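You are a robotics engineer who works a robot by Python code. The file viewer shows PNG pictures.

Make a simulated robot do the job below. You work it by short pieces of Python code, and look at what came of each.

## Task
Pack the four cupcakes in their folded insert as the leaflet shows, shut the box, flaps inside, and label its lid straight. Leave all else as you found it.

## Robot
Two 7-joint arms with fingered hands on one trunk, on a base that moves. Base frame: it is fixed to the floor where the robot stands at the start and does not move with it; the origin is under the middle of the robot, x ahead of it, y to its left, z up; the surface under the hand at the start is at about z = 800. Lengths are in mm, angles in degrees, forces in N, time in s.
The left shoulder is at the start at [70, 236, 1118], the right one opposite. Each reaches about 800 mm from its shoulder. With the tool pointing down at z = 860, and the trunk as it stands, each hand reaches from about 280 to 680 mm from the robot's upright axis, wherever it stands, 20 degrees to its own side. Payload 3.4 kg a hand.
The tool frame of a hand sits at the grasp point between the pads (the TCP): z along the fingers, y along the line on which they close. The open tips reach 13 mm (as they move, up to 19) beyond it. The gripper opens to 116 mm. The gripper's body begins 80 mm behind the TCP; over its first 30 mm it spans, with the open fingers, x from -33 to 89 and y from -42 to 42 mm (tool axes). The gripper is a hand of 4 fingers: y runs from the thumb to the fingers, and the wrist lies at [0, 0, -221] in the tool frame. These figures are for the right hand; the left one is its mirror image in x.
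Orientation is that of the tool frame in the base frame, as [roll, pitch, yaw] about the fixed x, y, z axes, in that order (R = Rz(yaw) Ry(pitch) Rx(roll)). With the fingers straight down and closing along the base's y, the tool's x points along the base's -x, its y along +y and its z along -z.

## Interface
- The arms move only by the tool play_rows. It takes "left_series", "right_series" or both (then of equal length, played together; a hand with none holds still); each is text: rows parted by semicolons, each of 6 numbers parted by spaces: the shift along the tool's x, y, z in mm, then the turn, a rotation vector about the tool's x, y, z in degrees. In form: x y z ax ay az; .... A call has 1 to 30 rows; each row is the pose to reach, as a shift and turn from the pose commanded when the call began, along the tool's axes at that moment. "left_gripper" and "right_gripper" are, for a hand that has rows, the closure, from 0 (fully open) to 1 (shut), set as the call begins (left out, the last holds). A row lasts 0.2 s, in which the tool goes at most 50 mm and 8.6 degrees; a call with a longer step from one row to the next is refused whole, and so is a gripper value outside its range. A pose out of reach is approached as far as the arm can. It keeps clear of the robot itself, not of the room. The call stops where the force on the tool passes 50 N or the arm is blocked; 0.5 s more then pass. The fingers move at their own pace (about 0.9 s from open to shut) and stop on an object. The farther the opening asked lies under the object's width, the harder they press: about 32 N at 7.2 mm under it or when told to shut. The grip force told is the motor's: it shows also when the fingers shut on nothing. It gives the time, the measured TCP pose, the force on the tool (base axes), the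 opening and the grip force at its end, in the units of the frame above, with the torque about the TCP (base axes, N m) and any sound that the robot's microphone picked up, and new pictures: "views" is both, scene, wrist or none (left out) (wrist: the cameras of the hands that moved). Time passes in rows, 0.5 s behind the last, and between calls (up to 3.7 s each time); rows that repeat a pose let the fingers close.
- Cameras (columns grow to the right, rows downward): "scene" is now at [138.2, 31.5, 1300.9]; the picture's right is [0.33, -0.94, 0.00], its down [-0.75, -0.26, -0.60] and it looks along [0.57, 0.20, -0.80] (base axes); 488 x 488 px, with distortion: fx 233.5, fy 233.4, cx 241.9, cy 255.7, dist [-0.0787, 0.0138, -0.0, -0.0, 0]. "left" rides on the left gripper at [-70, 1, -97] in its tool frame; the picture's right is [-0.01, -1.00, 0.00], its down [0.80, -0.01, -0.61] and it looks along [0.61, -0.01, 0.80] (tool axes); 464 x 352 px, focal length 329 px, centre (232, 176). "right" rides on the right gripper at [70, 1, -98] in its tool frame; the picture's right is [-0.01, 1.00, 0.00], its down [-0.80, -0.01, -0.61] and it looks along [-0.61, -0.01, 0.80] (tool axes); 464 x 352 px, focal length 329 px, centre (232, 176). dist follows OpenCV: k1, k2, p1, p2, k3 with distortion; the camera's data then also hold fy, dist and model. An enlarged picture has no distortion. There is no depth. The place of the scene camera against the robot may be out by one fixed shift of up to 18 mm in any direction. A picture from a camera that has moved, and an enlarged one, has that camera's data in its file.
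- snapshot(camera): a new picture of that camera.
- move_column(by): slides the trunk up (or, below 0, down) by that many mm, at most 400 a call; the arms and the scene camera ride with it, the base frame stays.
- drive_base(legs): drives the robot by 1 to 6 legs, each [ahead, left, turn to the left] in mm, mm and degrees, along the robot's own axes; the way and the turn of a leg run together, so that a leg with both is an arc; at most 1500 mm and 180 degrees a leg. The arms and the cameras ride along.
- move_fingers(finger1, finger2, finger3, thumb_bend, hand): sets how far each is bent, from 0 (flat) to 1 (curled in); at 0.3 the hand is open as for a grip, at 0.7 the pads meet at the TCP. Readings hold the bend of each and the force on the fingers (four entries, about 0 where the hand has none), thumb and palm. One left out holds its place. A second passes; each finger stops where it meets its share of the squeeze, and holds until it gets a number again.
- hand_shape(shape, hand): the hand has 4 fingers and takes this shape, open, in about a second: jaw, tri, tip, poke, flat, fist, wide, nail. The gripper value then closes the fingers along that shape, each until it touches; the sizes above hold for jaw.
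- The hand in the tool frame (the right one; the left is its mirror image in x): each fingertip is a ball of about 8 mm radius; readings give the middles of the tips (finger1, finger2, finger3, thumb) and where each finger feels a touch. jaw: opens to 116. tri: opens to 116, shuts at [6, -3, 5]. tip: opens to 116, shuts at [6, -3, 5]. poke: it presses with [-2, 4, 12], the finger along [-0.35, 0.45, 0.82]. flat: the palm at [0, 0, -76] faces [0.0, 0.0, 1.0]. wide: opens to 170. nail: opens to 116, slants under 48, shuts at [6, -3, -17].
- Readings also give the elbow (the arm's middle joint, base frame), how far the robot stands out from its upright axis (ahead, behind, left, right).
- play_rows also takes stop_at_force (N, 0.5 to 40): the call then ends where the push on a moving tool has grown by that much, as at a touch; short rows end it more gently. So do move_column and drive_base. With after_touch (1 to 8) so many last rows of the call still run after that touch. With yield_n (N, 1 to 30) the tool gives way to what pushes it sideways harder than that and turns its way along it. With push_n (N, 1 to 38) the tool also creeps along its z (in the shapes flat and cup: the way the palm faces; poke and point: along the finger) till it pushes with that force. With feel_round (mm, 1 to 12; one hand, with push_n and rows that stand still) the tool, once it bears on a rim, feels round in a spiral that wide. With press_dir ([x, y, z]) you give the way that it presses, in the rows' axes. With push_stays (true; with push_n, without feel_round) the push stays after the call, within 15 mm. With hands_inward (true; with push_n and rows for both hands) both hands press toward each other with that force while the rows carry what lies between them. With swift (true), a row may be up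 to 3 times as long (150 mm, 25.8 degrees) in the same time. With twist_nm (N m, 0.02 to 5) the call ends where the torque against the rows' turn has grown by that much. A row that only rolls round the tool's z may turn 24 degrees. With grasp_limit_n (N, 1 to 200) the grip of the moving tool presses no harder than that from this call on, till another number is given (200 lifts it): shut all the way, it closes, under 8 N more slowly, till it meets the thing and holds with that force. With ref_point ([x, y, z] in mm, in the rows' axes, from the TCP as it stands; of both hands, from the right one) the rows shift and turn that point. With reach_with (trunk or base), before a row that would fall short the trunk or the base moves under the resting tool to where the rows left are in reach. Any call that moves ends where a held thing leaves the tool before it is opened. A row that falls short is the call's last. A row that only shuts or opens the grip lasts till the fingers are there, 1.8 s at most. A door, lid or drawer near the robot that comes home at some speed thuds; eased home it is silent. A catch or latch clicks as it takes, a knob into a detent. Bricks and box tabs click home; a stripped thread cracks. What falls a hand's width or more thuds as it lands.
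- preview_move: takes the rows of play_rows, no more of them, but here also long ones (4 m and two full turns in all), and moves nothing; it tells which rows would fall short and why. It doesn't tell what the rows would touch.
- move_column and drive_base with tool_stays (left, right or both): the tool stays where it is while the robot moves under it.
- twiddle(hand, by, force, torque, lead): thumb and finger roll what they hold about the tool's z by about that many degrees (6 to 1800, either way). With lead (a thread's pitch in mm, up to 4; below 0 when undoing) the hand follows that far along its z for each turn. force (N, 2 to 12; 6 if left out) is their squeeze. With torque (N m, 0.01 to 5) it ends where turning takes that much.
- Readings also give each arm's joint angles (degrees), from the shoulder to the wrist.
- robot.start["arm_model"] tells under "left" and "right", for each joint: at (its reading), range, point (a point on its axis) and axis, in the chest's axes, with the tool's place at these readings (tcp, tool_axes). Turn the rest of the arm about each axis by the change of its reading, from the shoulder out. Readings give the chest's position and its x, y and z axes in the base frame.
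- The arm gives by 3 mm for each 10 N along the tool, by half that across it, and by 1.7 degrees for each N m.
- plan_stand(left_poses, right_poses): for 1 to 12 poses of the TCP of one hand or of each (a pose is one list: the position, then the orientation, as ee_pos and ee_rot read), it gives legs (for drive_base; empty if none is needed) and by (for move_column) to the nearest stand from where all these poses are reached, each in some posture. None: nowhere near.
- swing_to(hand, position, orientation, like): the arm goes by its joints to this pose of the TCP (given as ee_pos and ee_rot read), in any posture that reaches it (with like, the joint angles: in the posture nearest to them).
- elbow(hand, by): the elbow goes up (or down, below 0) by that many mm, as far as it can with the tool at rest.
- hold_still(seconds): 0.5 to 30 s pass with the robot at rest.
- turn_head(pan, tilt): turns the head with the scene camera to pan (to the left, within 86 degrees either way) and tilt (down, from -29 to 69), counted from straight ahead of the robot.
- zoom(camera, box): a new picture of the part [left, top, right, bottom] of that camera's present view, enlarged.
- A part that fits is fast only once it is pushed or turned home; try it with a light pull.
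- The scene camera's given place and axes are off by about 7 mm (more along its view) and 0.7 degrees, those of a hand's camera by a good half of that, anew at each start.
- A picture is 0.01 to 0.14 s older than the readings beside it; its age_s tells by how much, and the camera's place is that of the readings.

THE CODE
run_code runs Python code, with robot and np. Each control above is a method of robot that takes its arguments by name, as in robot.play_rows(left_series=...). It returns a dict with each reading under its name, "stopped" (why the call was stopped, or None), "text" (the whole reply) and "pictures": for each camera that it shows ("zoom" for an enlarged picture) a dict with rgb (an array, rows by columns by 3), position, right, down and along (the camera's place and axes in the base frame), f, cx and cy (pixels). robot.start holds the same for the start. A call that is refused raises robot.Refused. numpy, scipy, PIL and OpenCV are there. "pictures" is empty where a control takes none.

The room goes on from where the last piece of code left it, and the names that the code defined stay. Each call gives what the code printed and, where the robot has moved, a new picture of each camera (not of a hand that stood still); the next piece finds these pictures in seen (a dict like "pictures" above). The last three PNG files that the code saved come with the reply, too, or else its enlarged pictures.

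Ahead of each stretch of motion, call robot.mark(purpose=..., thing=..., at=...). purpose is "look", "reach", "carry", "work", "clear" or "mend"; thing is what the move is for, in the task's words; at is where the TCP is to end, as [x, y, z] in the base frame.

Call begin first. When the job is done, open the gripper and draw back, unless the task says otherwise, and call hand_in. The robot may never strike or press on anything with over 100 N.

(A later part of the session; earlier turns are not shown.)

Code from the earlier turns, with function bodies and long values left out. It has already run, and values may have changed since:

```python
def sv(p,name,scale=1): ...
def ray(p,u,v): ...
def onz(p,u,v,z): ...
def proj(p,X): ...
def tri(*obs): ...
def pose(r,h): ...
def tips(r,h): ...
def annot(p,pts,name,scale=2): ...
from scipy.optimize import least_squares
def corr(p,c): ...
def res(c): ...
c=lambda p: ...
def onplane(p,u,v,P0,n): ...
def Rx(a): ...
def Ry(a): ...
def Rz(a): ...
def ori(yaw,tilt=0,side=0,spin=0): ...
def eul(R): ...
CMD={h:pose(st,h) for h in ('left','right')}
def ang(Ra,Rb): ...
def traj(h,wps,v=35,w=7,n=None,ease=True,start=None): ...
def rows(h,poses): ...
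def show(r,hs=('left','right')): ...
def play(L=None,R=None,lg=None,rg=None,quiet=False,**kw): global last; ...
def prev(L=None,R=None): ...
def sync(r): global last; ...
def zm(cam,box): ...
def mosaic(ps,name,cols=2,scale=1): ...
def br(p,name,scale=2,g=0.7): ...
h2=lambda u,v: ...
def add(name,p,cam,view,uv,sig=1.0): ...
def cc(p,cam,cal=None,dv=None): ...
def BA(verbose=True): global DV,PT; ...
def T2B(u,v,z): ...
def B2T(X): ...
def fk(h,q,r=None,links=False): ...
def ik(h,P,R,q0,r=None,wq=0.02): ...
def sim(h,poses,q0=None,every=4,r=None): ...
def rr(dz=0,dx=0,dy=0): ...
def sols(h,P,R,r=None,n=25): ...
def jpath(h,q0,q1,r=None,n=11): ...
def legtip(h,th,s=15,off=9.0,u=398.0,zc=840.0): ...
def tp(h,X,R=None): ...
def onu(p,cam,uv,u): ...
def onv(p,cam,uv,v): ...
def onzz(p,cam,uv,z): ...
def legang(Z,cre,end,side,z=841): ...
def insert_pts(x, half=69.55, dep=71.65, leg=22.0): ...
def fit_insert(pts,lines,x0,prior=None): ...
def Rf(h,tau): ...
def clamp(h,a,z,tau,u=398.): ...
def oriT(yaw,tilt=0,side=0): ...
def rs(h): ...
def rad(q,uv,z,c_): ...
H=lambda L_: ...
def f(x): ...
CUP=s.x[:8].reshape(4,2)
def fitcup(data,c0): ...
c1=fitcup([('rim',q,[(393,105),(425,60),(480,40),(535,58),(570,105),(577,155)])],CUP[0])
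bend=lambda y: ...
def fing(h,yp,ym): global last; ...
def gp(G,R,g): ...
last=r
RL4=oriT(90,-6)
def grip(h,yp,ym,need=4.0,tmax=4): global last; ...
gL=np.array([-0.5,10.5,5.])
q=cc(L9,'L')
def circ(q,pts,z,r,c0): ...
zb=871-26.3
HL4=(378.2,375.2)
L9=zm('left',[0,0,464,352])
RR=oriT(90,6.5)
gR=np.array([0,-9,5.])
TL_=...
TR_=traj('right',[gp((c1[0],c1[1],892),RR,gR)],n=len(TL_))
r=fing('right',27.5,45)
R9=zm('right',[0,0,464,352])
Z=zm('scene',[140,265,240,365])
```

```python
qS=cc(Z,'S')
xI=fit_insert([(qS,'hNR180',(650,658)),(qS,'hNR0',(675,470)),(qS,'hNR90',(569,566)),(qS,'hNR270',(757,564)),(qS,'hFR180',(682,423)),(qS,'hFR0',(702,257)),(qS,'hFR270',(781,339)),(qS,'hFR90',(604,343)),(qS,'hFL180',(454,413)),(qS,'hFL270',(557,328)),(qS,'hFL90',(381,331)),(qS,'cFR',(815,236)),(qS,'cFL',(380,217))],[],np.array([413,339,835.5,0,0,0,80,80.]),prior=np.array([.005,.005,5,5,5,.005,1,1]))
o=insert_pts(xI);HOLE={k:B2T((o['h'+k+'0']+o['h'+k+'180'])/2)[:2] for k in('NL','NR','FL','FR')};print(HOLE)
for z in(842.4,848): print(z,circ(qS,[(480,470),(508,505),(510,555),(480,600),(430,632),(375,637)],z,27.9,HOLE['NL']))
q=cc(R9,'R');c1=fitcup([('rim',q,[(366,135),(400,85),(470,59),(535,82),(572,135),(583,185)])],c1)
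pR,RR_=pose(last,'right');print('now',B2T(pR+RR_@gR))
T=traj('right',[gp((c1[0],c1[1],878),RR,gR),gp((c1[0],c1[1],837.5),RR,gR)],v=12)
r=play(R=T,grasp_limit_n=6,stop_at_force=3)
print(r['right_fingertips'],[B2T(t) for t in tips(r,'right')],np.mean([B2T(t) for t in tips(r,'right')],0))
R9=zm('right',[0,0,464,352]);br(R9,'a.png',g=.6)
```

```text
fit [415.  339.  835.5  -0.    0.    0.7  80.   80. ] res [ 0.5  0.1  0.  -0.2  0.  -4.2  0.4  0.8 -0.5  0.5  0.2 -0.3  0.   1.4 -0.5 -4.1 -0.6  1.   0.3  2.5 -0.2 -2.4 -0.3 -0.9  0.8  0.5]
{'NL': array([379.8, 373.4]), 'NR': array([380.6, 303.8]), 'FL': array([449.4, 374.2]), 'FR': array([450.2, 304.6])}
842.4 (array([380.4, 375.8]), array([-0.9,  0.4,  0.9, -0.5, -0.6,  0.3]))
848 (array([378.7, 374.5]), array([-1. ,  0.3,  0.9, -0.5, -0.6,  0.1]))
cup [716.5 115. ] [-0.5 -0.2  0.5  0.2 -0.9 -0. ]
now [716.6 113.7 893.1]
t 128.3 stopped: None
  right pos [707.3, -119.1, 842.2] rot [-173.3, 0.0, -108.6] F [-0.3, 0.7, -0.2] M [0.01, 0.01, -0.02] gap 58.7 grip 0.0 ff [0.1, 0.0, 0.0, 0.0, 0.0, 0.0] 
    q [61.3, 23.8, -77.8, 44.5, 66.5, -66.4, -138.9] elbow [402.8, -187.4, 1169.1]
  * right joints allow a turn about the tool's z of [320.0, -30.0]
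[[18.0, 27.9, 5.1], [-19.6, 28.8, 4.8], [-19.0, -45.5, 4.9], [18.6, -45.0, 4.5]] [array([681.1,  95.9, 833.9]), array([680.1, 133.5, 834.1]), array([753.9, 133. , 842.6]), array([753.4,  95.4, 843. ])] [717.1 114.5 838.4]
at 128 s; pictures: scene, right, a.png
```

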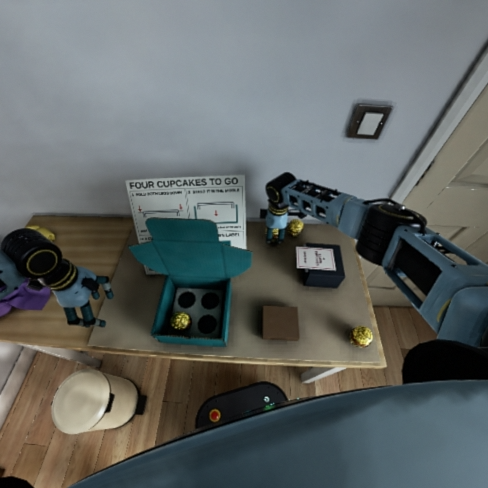

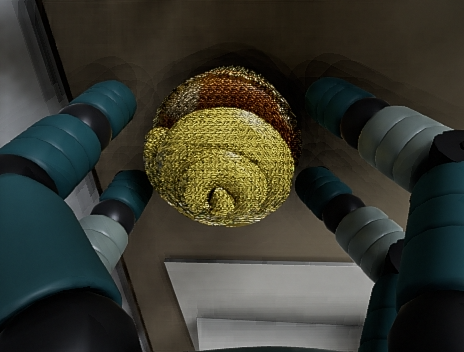

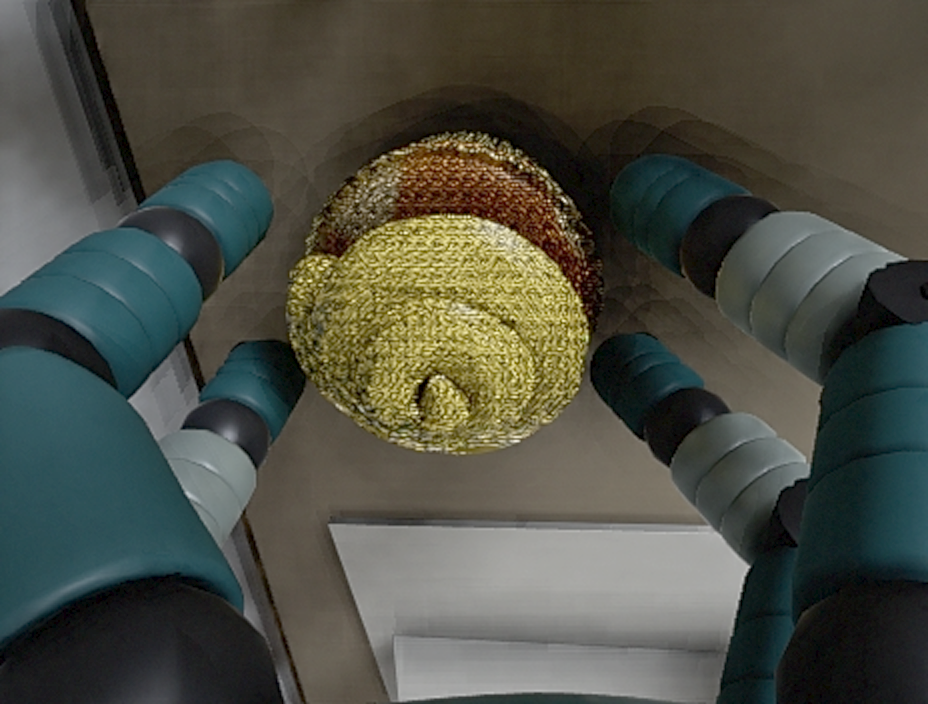

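```python
def grip(h,yp,ym,tmax=4):
    global last
    r=fing(h,yp,ym)
    for k in range(tmax):
        ff=r[h+'_finger forces'];f4=[ff[0],ff[1],ff[2],ff[4]]
        if min(f4)>0.45 and sum(f4)>3.8: break
        r=robot.hold_still(seconds=0.7);last=r;print('  ',r[h+'_fingertips'],r[h+'_finger forces'],r[h+'_grasp_force'])
    print('  touch',r.get(h+'_touch'));return r
r=grip('right',6,35)
R9=zm('right',[0,0,464,352]);br(R9,'a.png',g=.6)
```

```text
tips [[19.0, 20.8, 5.5], [-19.4, 20.4, 5.8], [-19.2, -36.8, 4.9], [18.6, -36.3, 5.1]] ff [0.9, 0.8, 0.2, 0.0, 1.5, 0.0] F [0.2, -0.9, -0.6] [[16.8, 14.9, 6.2], [-15.3, 13.9, 6.6], None, [15.6, -31.2, 6.5]] None
   [[18.4, 19.7, 5.5], [-19.2, 19.4, 5.9], [-19.2, -36.8, 4.9], [18.9, -35.3, 5.5]] [1.1, 0.9, 0.1, 0.0, 2.2, 0.0] 2.0
   [[18.4, 19.7, 5.5], [-19.2, 19.4, 5.9], [-19.2, -36.8, 4.9], [18.9, -35.3, 5.5]] [1.0, 0.8, 0.1, 0.1, 1.9, 0.1] 2.1
   [[18.4, 19.7, 5.5], [-19.2, 19.4, 5.9], [-19.2, -36.8, 4.9], [18.9, -35.3, 5.5]] [0.9, 0.8, 0.1, 0.1, 1.7, 0.0] 1.9
   [[19.7, 19.1, 6.4], [-19.0, 18.0, 5.4], [-19.2, -36.8, 4.9], [17.4, -36.7, 4.1]] [0.4, 0.3, 0.5, 0.1, 0.3, 0.0] 0.9
  touch [[14.3, 11.8, 5.3], [-15.2, 12.1, 5.1], [-14.7, -29.0, 6.7], [14.8, -30.6, 4.4]]
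at 133 s; pictures: scene, right, a.png
```

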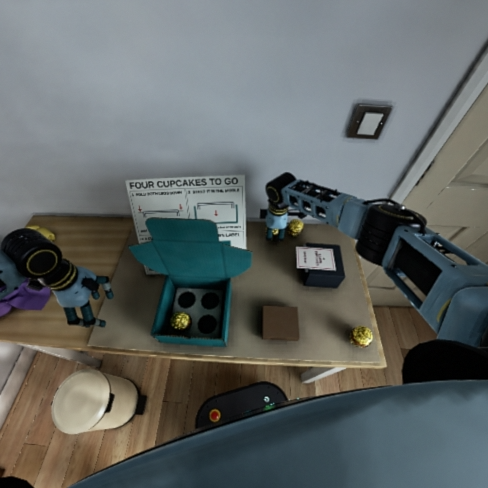

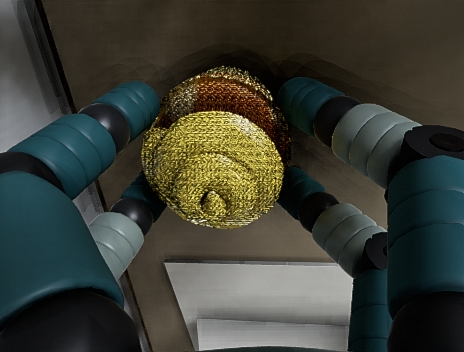

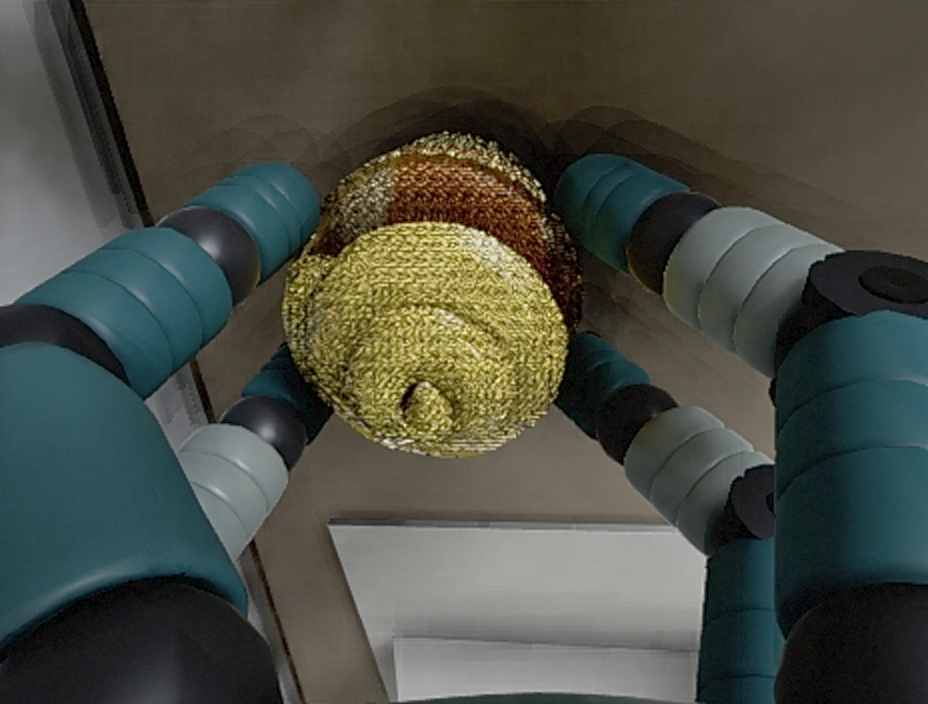

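```python
r=robot.move_fingers(hand='right',finger1=bend(6),finger2=bend(6));last=r
print(r['right_fingertips'],r['right_finger forces'],r['right_grasp_force'],r.get('right_touch'))
```

```text
[[19.1, 17.3, 7.0], [-18.7, 16.9, 6.1], [-19.2, -36.8, 4.9], [17.5, -36.2, 4.3]] [1.3, 1.6, 1.2, 0.0, 2.8, 0.0] 3.2 [[15.3, 12.3, 5.7], [-14.9, 11.9, 7.3], [-15.2, -30.1, 7.9], [14.8, -30.1, 5.8]]
at 134 s; pictures: scene
```

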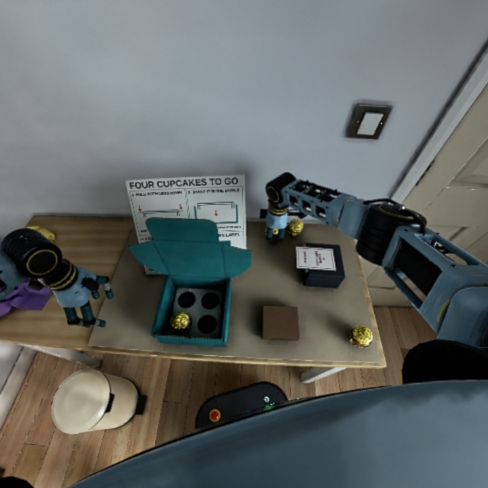

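```python
gR=np.array([0,-9.6,5.5]);G0=B2T(CMD['right'][0]+CMD['right'][1]@gR);print(G0)
Hh=HOLE['FL']
robot.mark(purpose='carry',thing='cupcake to the far left hole',at=list(np.round(gp((*Hh,850),RR,gR)[0])))
T=traj('right',[gp((G0[0]-2,G0[1]-1,868),RR,gR),gp((640,100,920),RR,gR),gp((480,98,935),RR,gR),gp((415,190,935),RR,gR),gp((425,330,935),RR,gR),gp((Hh[0]-3,Hh[1],915),RR,gR),gp((Hh[0]-1,Hh[1],874),RR,gR)],v=30)
print(len(T));prev(R=T[:30])
r=play(R=T);print(r['right_fingertips'],r.get('right_touch'))
pR,RR_=pose(last,'right');print(B2T(pR+RR_@gR))
R9=zm('right',[0,0,464,352]);br(R9,'a.png',g=.45);Z=zm('scene',[140,255,240,355]);br(Z,'b.png',g=.5)
```

```text
[717.1 115.  837.1]
26
every row is in reach
right fingertips at the last pose, as now bent (base frame): [[513.0, 200.0, 871.0], [526.0, 236.0, 872.0], [576.0, 219.0, 879.0], [564.0, 184.0, 879.0]]
t 139.5 stopped: None
  right pos [534.1, 213.8, 882.1] rot [-173.3, -0.1, -108.6] F [-0.4, -0.5, 0.1] M [-0.01, 0.02, -0.03] gap 37.7 grip 1.7 ff [1.0, 1.1, 0.6, 0.0, 1.6, 0.1] 
    q [57.7, -2.5, -86.3, 71.4, 51.0, -84.8, -86.5] elbow [404.3, -62.2, 1146.0]
  * right_touch [[14.6, 12.5, 6.8], [-15.9, 11.4, 6.0], [-14.6, -29.4, 6.4], [15.3, -29.2, 7.2]]
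  * right joints allow a turn about the tool's z of [190.0, -90.0]
[[18.6, 17.8, 6.1], [-18.7, 16.9, 6.1], [-19.3, -35.4, 4.3], [18.2, -34.6, 4.2]] [[14.6, 12.5, 6.8], [-15.9, 11.4, 6.0], [-14.6, -29.4, 6.4], [15.3, -29.2, 7.2]]
[447.5 373.8 877.8]
at 139 s; pictures: scene, right, a.png, b.png
```

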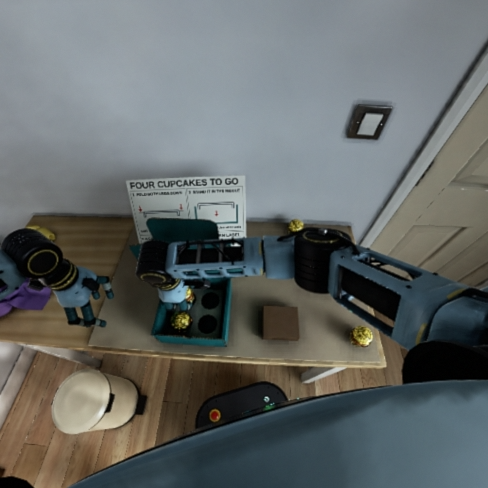

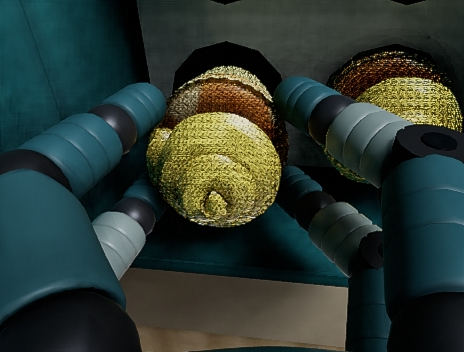

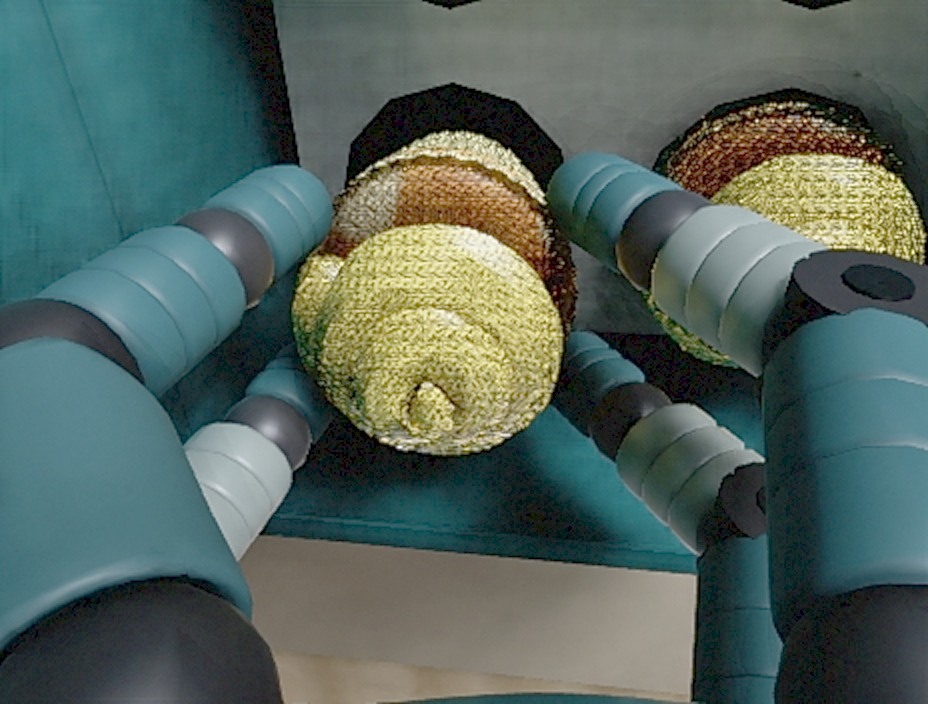

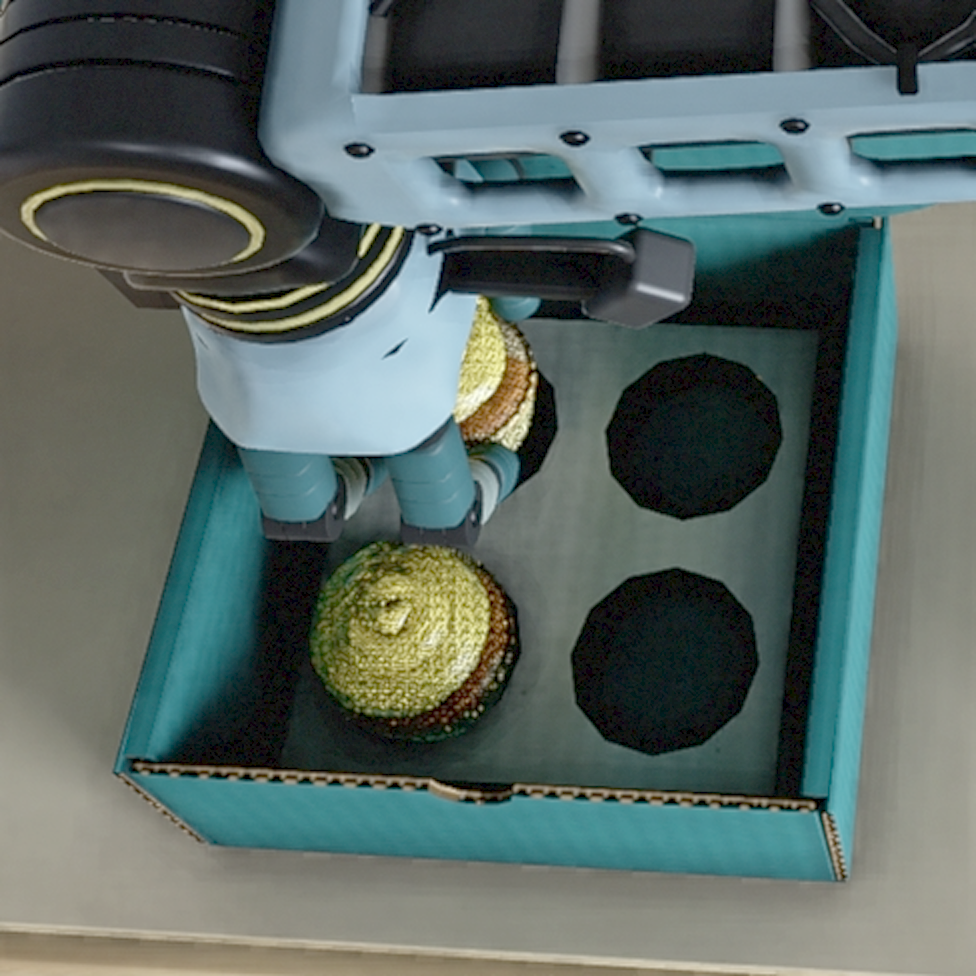

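```python
def holefit(p,cam,vs,z=835.5):
    C=[onzz(p,cam,uv,z)[:2]-27.7*np.array([np.cos(np.radians(a+.7)),np.sin(np.radians(a+.7))]) for a,uv in vs];print('hole',np.round(C,1).tolist());return np.mean(C,0)
def place(h,R,g,hole,cup,yp,ym,zend=850.0):
    pm,Rm=pose(last,h);Gm=B2T(pm+Rm@g);Gc=B2T(CMD[h][0]+CMD[h][1]@g);d=hole-cup;print('shift',d,'meas',Gm,'cmd',Gc)
    zs=np.linspace(Gc[2],zend+3,5)[1:]
    P=[gp((Gc[0]+d[0],Gc[1]+d[1],z),R,g) for z in list(zs)+[zend+.8,zend]]
    r=play(**{'L' if h=='left' else 'R':P},stop_at_force=2)
    print([B2T(t) for t in tips(r,h)])
    if not r['stopped']:
        robot.mark(purpose='clear',thing='cupcake',at=list(np.round(P[-1][0]+[0,0,80])))
        r=fing(h,yp,ym)
    return r
q=cc(R9,'R');hf=holefit(R9,'R',[(270,(452,84)),(300,(390,100)),(240,(515,101)),(330,(352,143)),(210,(561,148))])
zb=877.8-(838.4-811.4)
b=circ(q,[(400,150),(450,130),(500,148),(535,182)],zb,21,hf);rm=circ(q,[(335,205),(375,168),(440,155),(500,172),(555,222),(577,280)],zb+28,27,hf);print(b,rm)
r=place('right',RR,gR,hf,(b[0]+rm[0])/2,24,42)
R9=zm('right',[0,0,464,352]);br(R9,'a.png',g=.45);Z=zm('scene',[140,255,240,355]);br(Z,'b.png',g=.5)
```

```text
hole [[448.4, 376.3], [448.2, 376.0], [448.9, 375.9], [447.8, 375.5], [448.7, 375.7]]
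(array([447. , 374.9]), array([-0.6,  0.8, -0.1, -0.3])) (array([446.3, 375.7]), array([-1.8,  0.1,  1. ,  0.8, -0.3, -1.3]))
shift [1.8 0.6] meas [447.5 373.8 877.8] cmd [448.4 374.2 874. ]
t 141.1 stopped: None
  right pos [537.6, 211.0, 856.0] rot [-173.3, -0.1, -108.7] F [0.1, 0.2, -0.7] M [0.02, 0.01, 0.03] gap 37.7 grip 1.7 ff [1.0, 1.1, 0.6, 0.0, 1.7, 0.0] 
    q [56.0, -3.6, -87.5, 67.0, 49.8, -81.4, -88.1] elbow [396.1, -55.2, 1138.4]
  * right_touch [[15.3, 11.4, 6.6], [-14.5, 10.6, 7.1], [-15.2, -29.6, 5.7], [14.8, -29.1, 6.2]]
  * right joints allow a turn about the tool's z of [190.0, -90.0]
[array([424.6, 353.6, 847.9]), array([425.5, 390.9, 847.9]), array([477.2, 391.5, 855.8]), array([476.4, 354. , 855.9])]
 tips [[18.9, 23.8, 6.5], [-19.4, 23.8, 5.3], [-18.8, -43.0, 5.3], [18.6, -40.2, 3.1]] ff [0.1, 0.0, 0.1, 0.0, 0.0, 0.1] F [-0.9, 0.2, 0.4] None None
at 143 s; pictures: scene, right, a.png, b.png
```

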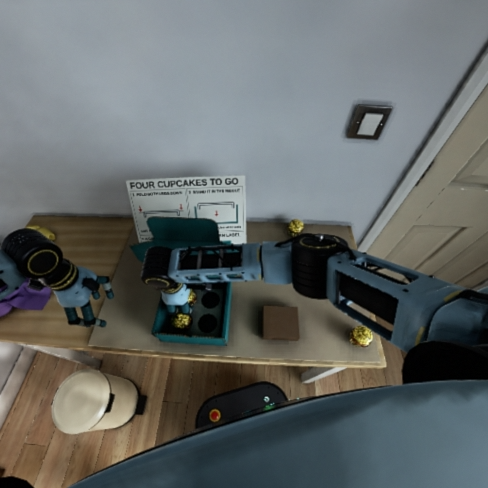

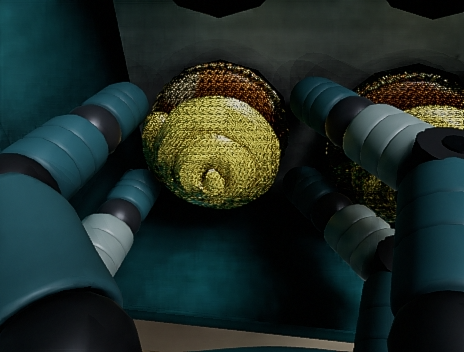

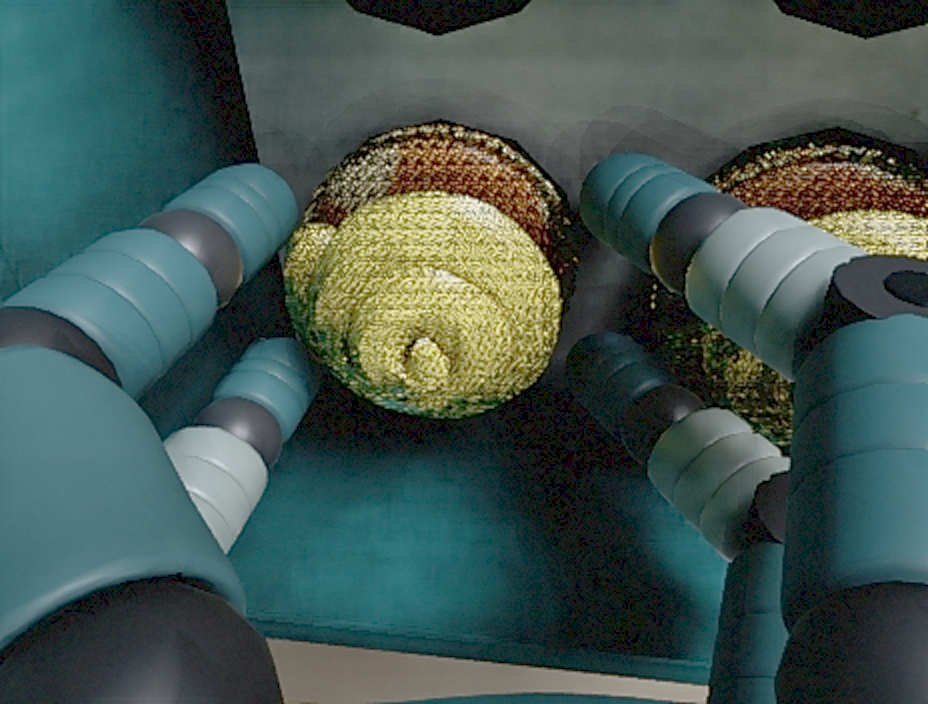

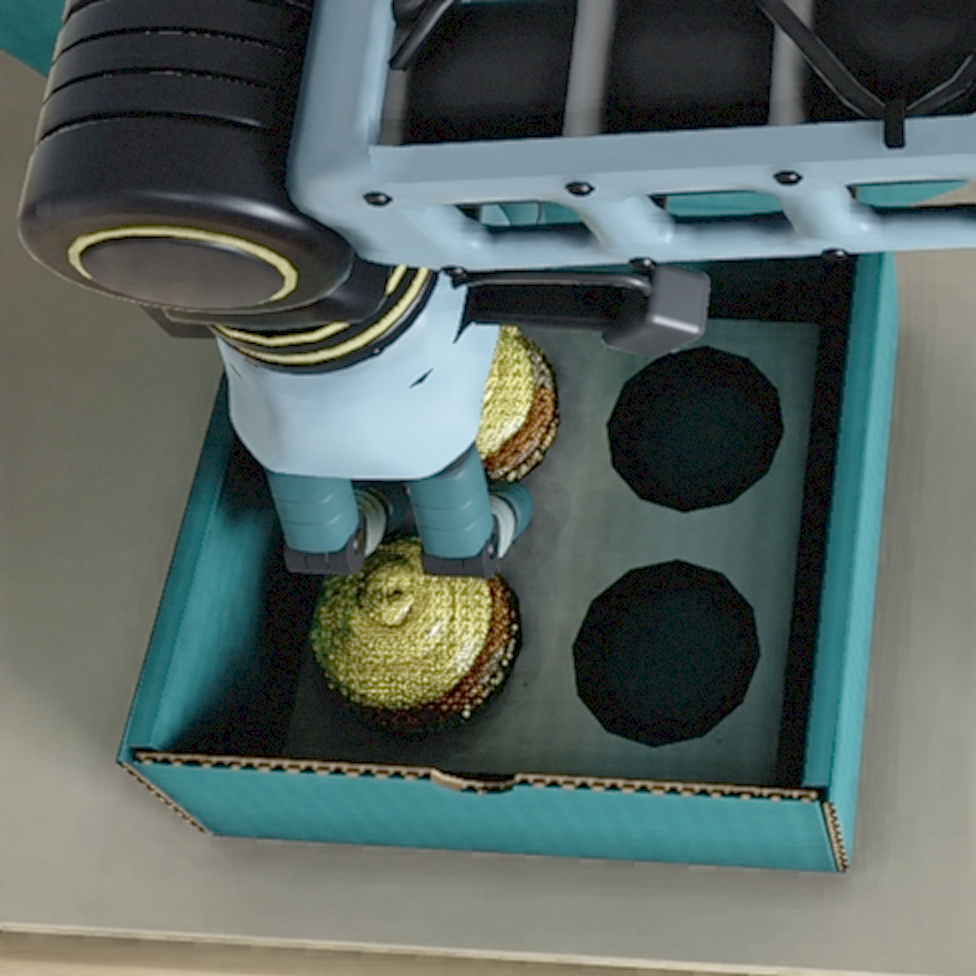

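```python
RR=oriT(90,8);gR=np.array([0,-9,5.]);c2=np.array([743.5,35.5])
R65=oriT(90,6.5)
robot.mark(purpose='reach',thing='far right cupcake',at=list(np.round(gp((*c2,837),RR,gR)[0])))
Gc=B2T(CMD['right'][0]+CMD['right'][1]@gR)
T=traj('right',[gp((Gc[0]-1,Gc[1],885),R65,gR),gp((430,345,925),R65,gR),gp((415,190,930),R65,gR),gp((490,85,930),R65,gR),gp((660,45,922),RR,gR),gp((c2[0]-6,c2[1],892),RR,gR)],v=38)
print(len(T));prev(R=T[::2]+[gp((*c2,836),RR,gR)])
r=play(R=T,grasp_limit_n=20)
r=fing('right',28,43)
R9=zm('right',[0,0,464,352]);br(R9,'a.png',g=.6);Z=zm('scene',[140,255,240,355]);br(Z,'b.png',g=.5)
```

```text
20
every row is in reach
right fingertips at the last pose, as now bent (base frame): [[681.0, -214.0, 832.0], [692.0, -177.0, 832.0], [755.0, -199.0, 843.0], [741.0, -233.0, 843.0]]
t 147.4 stopped: None
  right pos [701.9, -201.5, 895.9] rot [-171.8, 0.1, -108.6] F [-0.3, 0.4, 0.3] M [0.0, -0.01, 0.02] gap 51.5 grip 0.0 ff [0.1, 0.0, 0.1, 0.0, 0.1, 0.0] 
    q [63.3, 38.9, -74.9, 57.1, 68.8, -70.3, -142.6] elbow [382.1, -252.6, 1196.1]
  * right joints allow a turn about the tool's z of [320.0, -30.0]
 tips [[19.2, 28.1, 4.7], [-19.5, 27.4, 4.7], [-19.4, -43.8, 4.0], [18.8, -43.9, 3.7]] ff [0.0, 0.1, 0.0, 0.0, 0.0, 0.1] F [0.2, 0.1, -0.2] None None
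at 148 s; pictures: scene, right, a.png, b.png
```

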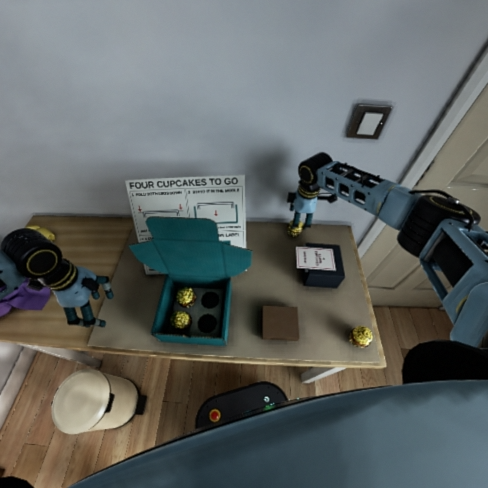

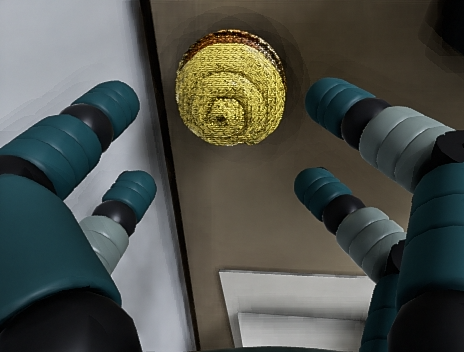

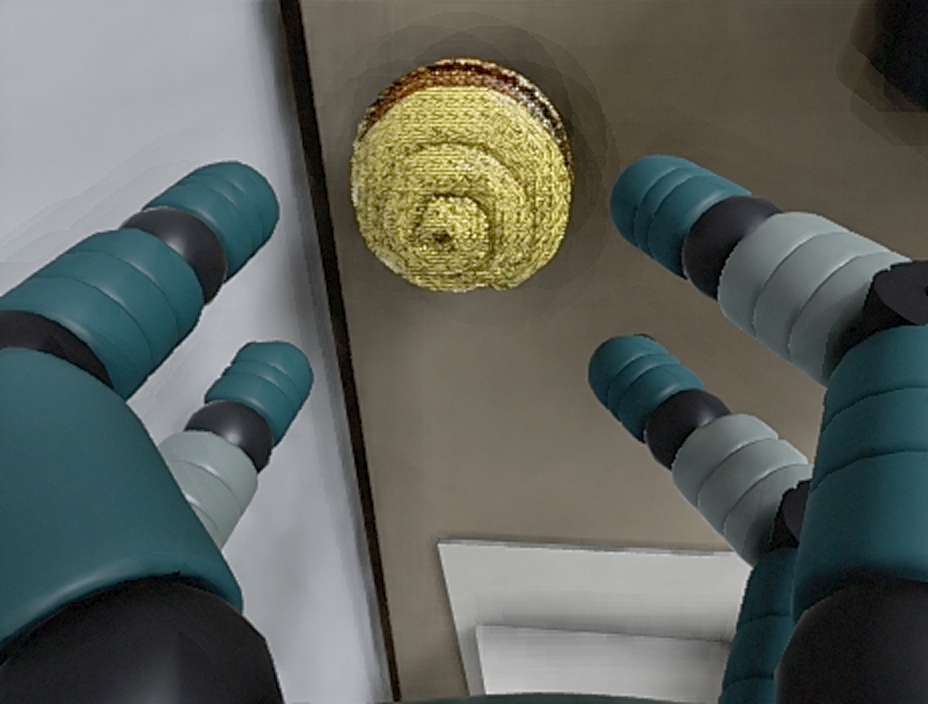

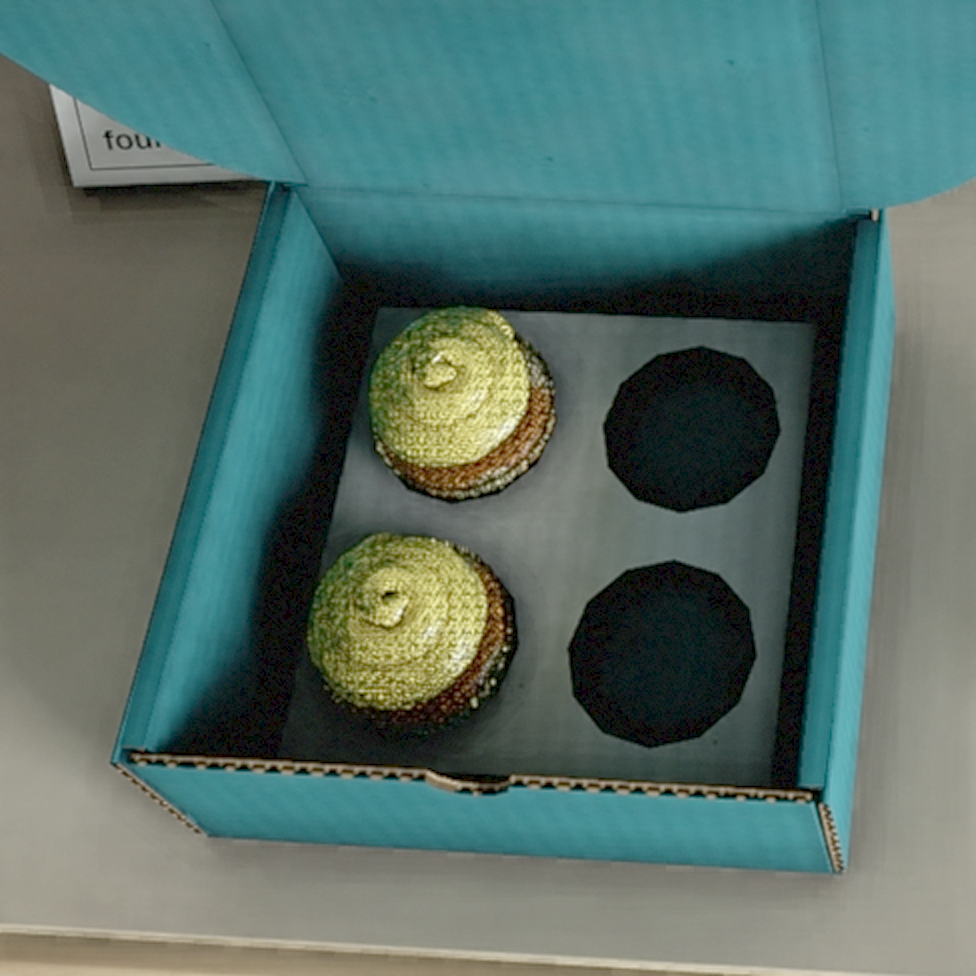

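```python
q=cc(R9,'R');c2=fitcup([('rim',q,[(358,130),(395,82),(465,58),(525,78),(562,125),(574,180)])],c2)
print('edge',[onzz(R9,'R',uv,811.4) for uv in[(300,2),(352,350),(281,2),(339,350)]])
pR,RR_=pose(last,'right');print('now',B2T(pR+RR_@gR))
T=traj('right',[gp((c2[0]-1,c2[1],878),RR,gR),gp((c2[0]-.5,c2[1],837.5),RR,gR)],v=12)
r=play(R=T,grasp_limit_n=6,stop_at_force=2.5)
print(r['right_fingertips'],[B2T(t) for t in tips(r,'right')],np.mean([B2T(t) for t in tips(r,'right')],0))
R9=zm('right',[0,0,464,352]);br(R9,'a.png',g=.6)
```

```text
cup [742.9  35.5] [-0.2 -0.6  0.4  0.5 -0.4 -0.4]
edge [array([788.8,   1.3, 811.4]), array([788.7, 114.2, 811.4]), array([793.9,   1.3, 811.4]), array([793.6, 114.6, 811.4])]
now [739.2  34.5 892. ]
t 151.0 stopped: None
  right pos [706.1, -202.5, 842.8] rot [-171.9, 0.1, -108.7] F [-0.8, -0.7, -0.7] M [-0.02, 0.02, 0.03] gap 57.5 grip 0.1 ff [0.0, 0.0, 0.0, 0.1, 0.1, 0.0] 
    q [59.8, 31.5, -74.7, 43.5, 68.5, -63.6, -148.2] elbow [391.9, -221.4, 1171.3]
  * right joints allow a turn about the tool's z of [330.0, -20.0]
[[19.2, 28.1, 4.7], [-19.5, 27.4, 4.7], [-19.4, -43.8, 4.0], [18.8, -43.9, 3.7]] [array([706.6,  15.4, 834.2]), array([707.3,  54.1, 834.3]), array([777.7,  54. , 845. ]), array([777.7,  15.8, 845.3])] [742.3  34.8 839.7]
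at 151 s; pictures: scene, right, a.png
```

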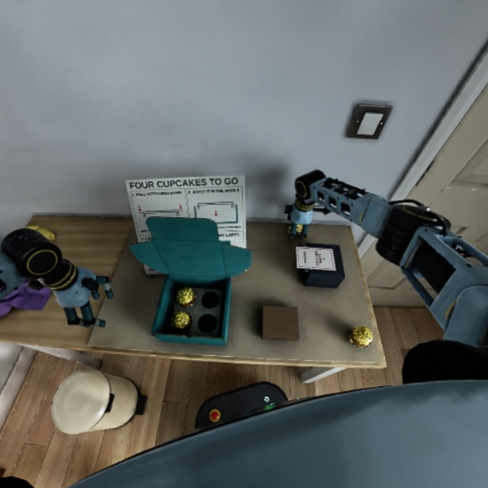

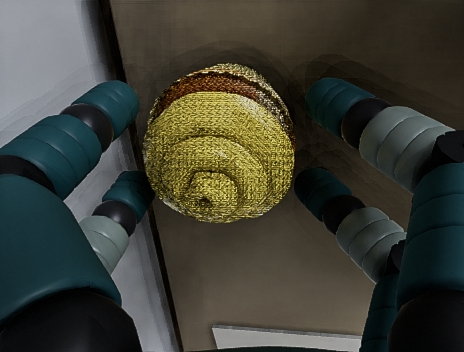

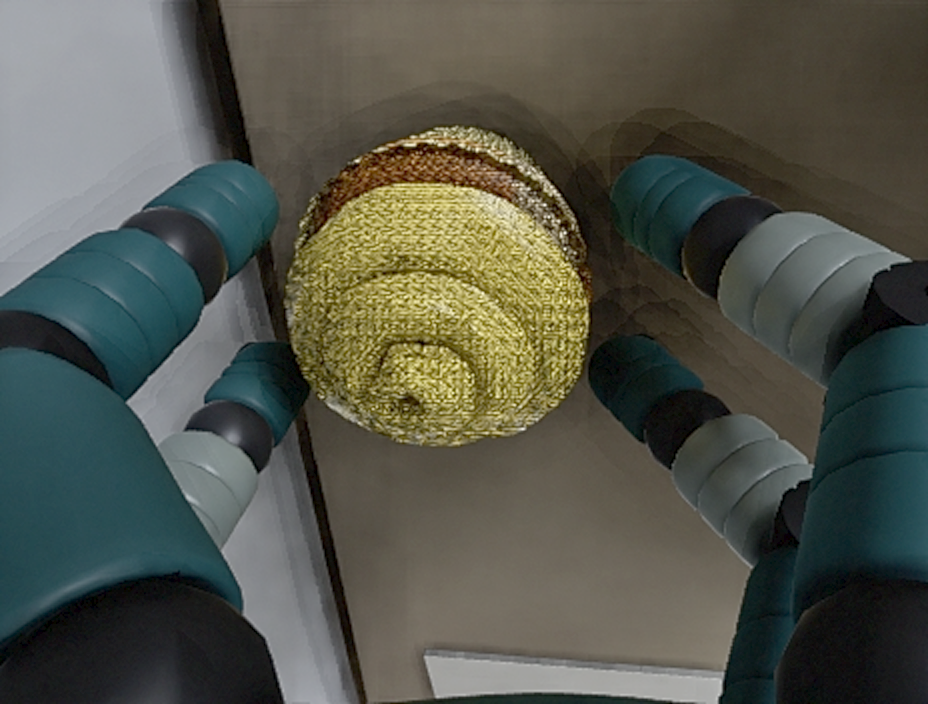

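```python
def grip(h,yp,ym,tmax=3):
    global last
    r=fing(h,yp,ym)
    for k in range(tmax):
        ff=r[h+'_finger forces'];f4=[ff[0],ff[1],ff[2],ff[4]]
        if min(f4)>0.45 and sum(f4)>3.8: break
        a=dict(finger1=bend(yp),finger2=bend(yp)) if yp<ym else dict(finger3=bend(ym),thumb_bend=bend(ym))
        r=robot.move_fingers(hand=h,**a);last=r;print('  ',r[h+'_fingertips'],r[h+'_finger forces'],r[h+'_grasp_force'])
    print('  touch',r.get(h+'_touch'));return r
r=play(R=[(CMD['right'][0]+[0,0,-2.5],CMD['right'][1])])
r=grip('right',6,35);print(np.mean([B2T(t) for t in tips(r,'right')],0))
```

```text
t 151.6 stopped: None
  right pos [706.2, -203.4, 840.6] rot [-171.9, 0.1, -108.7] F [-0.1, 0.5, 0.0] M [-0.01, 0.01, -0.02] gap 57.5 grip 0.1 ff [0.1, 0.1, 0.0, 0.0, 0.0, 0.0] 
    q [59.7, 31.0, -74.6, 42.5, 68.6, -63.3, -148.6] elbow [390.7, -216.8, 1171.5]
  * right joints allow a turn about the tool's z of [330.0, -20.0]
 tips [[18.9, 22.0, 6.1], [-19.4, 21.3, 6.2], [-19.1, -36.0, 4.2], [17.7, -36.3, 5.6]] ff [0.7, 0.6, 0.1, 0.1, 1.5, 0.0] F [-0.5, -0.2, 0.9] [[14.7, 16.1, 2.5], [-14.1, 15.5, 5.5], None, [13.8, -31.1, 5.8]] None
   [[18.1, 19.5, 5.9], [-18.7, 18.9, 6.7], [-18.8, -36.4, 5.4], [19.4, -36.4, 5.4]] [0.6, 0.7, 1.0, 0.0, 1.1, 0.0] 1.4
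   [[19.6, 18.2, 6.4], [-19.0, 18.2, 5.3], [-18.7, -36.1, 4.3], [18.8, -34.9, 4.4]] [1.2, 1.4, 1.0, 0.0, 2.0, 0.0] 2.6
  touch [[14.9, 12.9, 2.6], [-15.4, 12.6, 3.2], [-14.6, -30.8, 6.1], [13.9, -29.8, 6.6]]
[743.9  34.9 836.4]
at 155 s; pictures: scene, right
```

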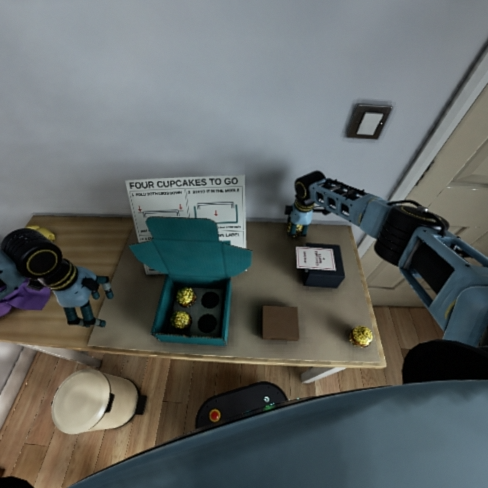

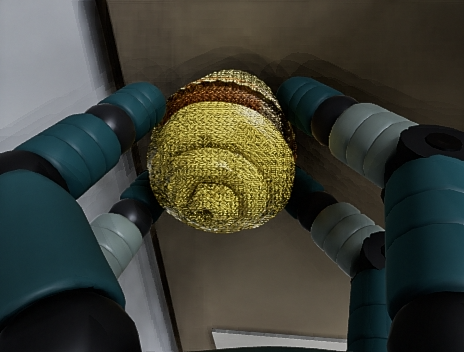

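```python
gR=np.array([0,-8.8,5.3]);G0=B2T(CMD['right'][0]+CMD['right'][1]@gR);print(G0)
Hh=HOLE['FR']+[-1,0.5]
robot.mark(purpose='carry',thing='cupcake to the far right hole',at=list(np.round(gp((*Hh,850),RR,gR)[0])))
T=traj('right',[gp((G0[0]-5,G0[1]+3,870),RR,gR),gp((670,80,922),RR,gR),gp((490,98,935),RR,gR),gp((418,185,935),RR,gR),gp((432,290,930),RR,gR),gp((Hh[0]-3,Hh[1],905),RR,gR),gp((Hh[0]-1,Hh[1],874),RR,gR)],v=30)
print(len(T))
r=play(R=T);print(r['right_fingertips'],r.get('right_touch'))
pR,RR_=pose(last,'right');print(B2T(pR+RR_@gR))
R9=zm('right',[0,0,464,352]);br(R9,'a.png',g=.45)
```

```text
[742.2  35.5 834.7]
24
t 160.5 stopped: None
  right pos [513.7, 148.0, 879.9] rot [-171.8, -0.1, -108.8] F [0.9, -0.1, -0.5] M [-0.04, 0.04, 0.0] gap 37.1 grip 1.9 ff [0.7, 1.1, 1.1, 0.0, 0.6, 0.1] 
    q [56.2, 12.5, -87.5, 90.9, 48.6, -86.7, -81.8] elbow [400.0, -134.7, 1138.6]
  * right_touch [[15.4, 10.1, 4.6], [-15.0, 11.4, 3.6], [-14.5, -29.0, 5.2], [15.4, -30.0, 4.3]]
  * right joints allow a turn about the tool's z of [230.0, -100.0]
[[18.8, 16.1, 6.2], [-18.8, 15.6, 4.6], [-19.3, -36.8, 4.7], [19.0, -35.9, 4.6]] [[15.4, 10.1, 4.6], [-15.0, 11.4, 3.6], [-14.5, -29.0, 5.2], [15.4, -30.0, 4.3]]
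[448.6 304.9 875.9]
at 161 s; pictures: scene, right, a.png
```

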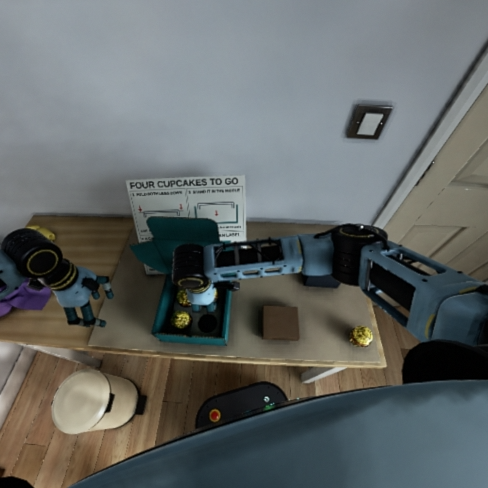

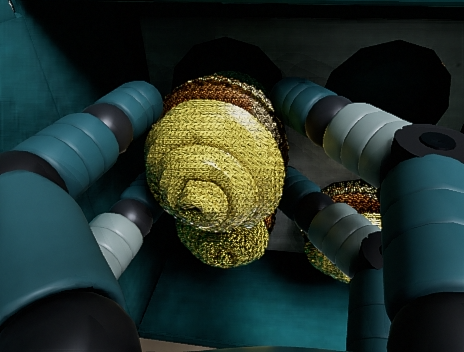

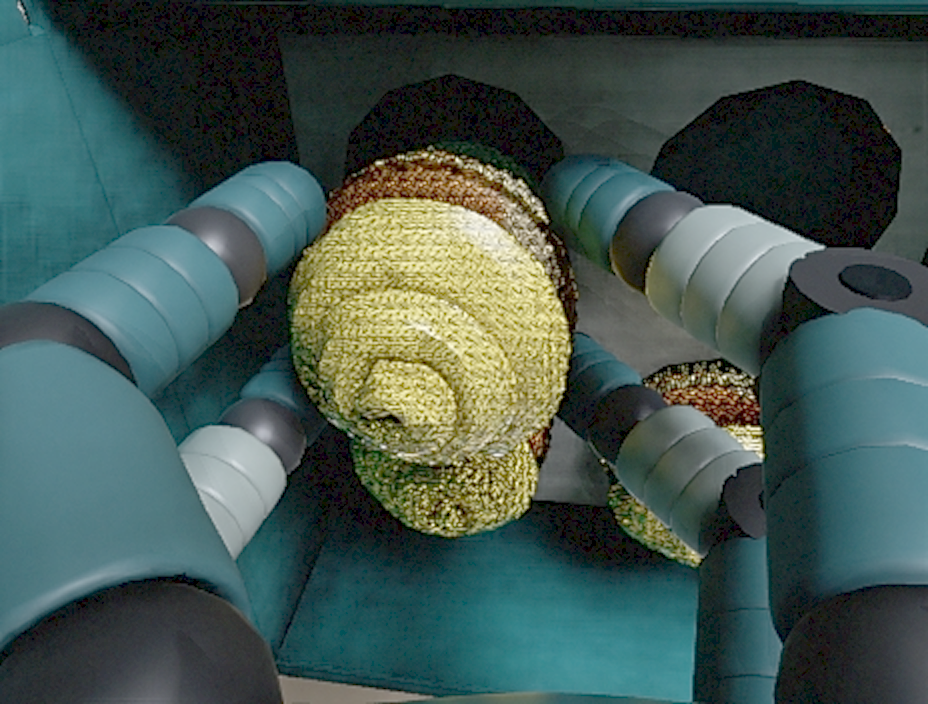

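```python
q=cc(R9,'R');hf=holefit(R9,'R',[(270,(448,73)),(300,(386,91)),(240,(515,92)),(330,(350,135)),(210,(562,141))])
zb=875.9-(836.4-811.4)
b=circ(q,[(430,146),(460,141),(500,153),(535,185)],zb,21,hf);rm=circ(q,[(330,195),(370,163),(430,152),(500,176),(550,222),(578,290)],zb+28,27,hf);print(b,rm)
r=place('right',RR,gR,hf,(b[0]+rm[0])/2,23,42,zend=849.5)
R9=zm('right',[0,0,464,352]);br(R9,'a.png',g=.45)
```

```text
hole [[451.5, 304.7], [451.1, 304.8], [451.4, 304.6], [450.1, 304.2], [451.3, 304.4]]
(array([448.4, 306.9]), array([-0.4,  0.3,  0.2, -0.3])) (array([448.7, 305.5]), array([-1.4,  0.2,  1. ,  0.4, -0.4, -0.8]))
shift [ 2.5 -1.6] meas [448.6 304.9 875.9] cmd [448.2 305.1 874. ]
t 162.8 stopped: None
  right pos [516.7, 145.1, 854.4] rot [-171.8, 0.0, -108.8] F [0.2, -0.4, 0.1] M [-0.01, 0.03, -0.02] gap 37.1 grip 1.7 ff [0.5, 1.1, 1.2, 0.0, 0.6, 0.0] 
    q [54.4, 12.3, -88.8, 87.6, 47.0, -83.2, -83.0] elbow [394.0, -133.3, 1130.6]
  * right_touch [[14.6, 9.7, 4.3], [-15.2, 10.8, 3.4], [-15.4, -30.1, 4.2], [15.0, -30.2, 5.0]]
  * right joints allow a turn about the tool's z of [240.0, -100.0]
[array([427.8, 284.3, 846. ]), array([428.2, 321.9, 847.6]), array([480. , 322.3, 855. ]), array([479.1, 284. , 855. ])]
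 tips [[18.7, 22.9, 5.8], [-18.7, 23.1, 5.8], [-18.9, -42.8, 5.5], [18.1, -42.4, 4.1]] ff [0.2, 0.1, 0.1, 0.0, 0.1, 0.0] F [-0.2, -0.2, -1.1] None None
at 164 s; pictures: scene, right, a.png
```

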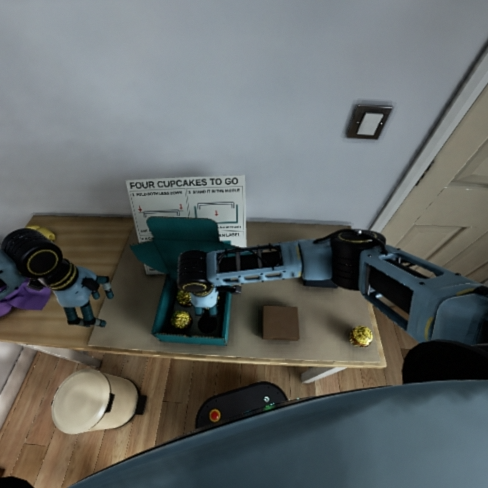

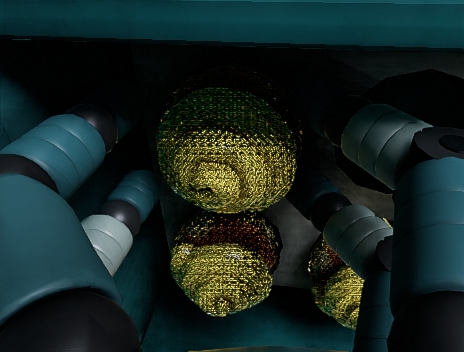

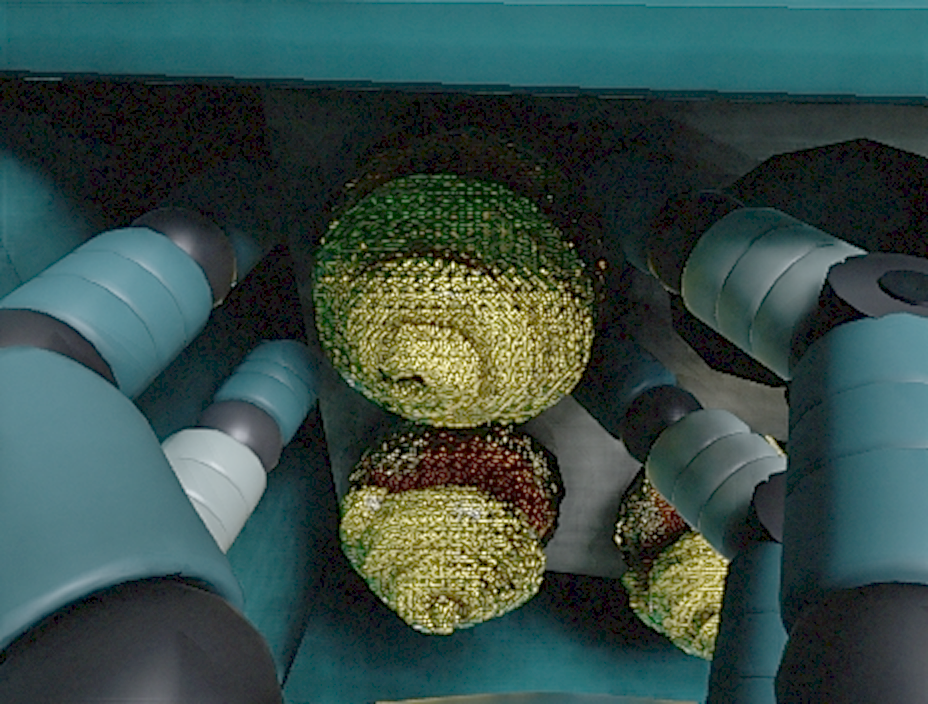

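```python
R8_=oriT(90,8);RR=oriT(0,0,-6.5);gR=np.array([0,-9,5.]);c3=CUP[2].copy()
robot.mark(purpose='reach',thing='near right cupcake',at=list(np.round(gp((*c3,837),RR,gR)[0])))
Gc=B2T(CMD['right'][0]+CMD['right'][1]@gR)
T=traj('right',[gp((Gc[0]-1,Gc[1],885),R8_,gR),gp((432,285,920),oriT(85,7),gR),gp((418,130,925),oriT(48,3,-3),gR),gp((395,-40,905),oriT(10,0,-6),gR),gp((c3[0]+2,c3[1],890),RR,gR)],v=38)
print(len(T));prev(R=T[::2]+[T[-1],gp((*c3,836),RR,gR)])
```

```text
19
every row is in reach
right fingertips at the last pose, as now bent (base frame): [[300.0, -194.0, 832.0], [336.0, -206.0, 832.0], [316.0, -267.0, 840.0], [280.0, -255.0, 841.0]]
at 164 s; pictures: scene
```

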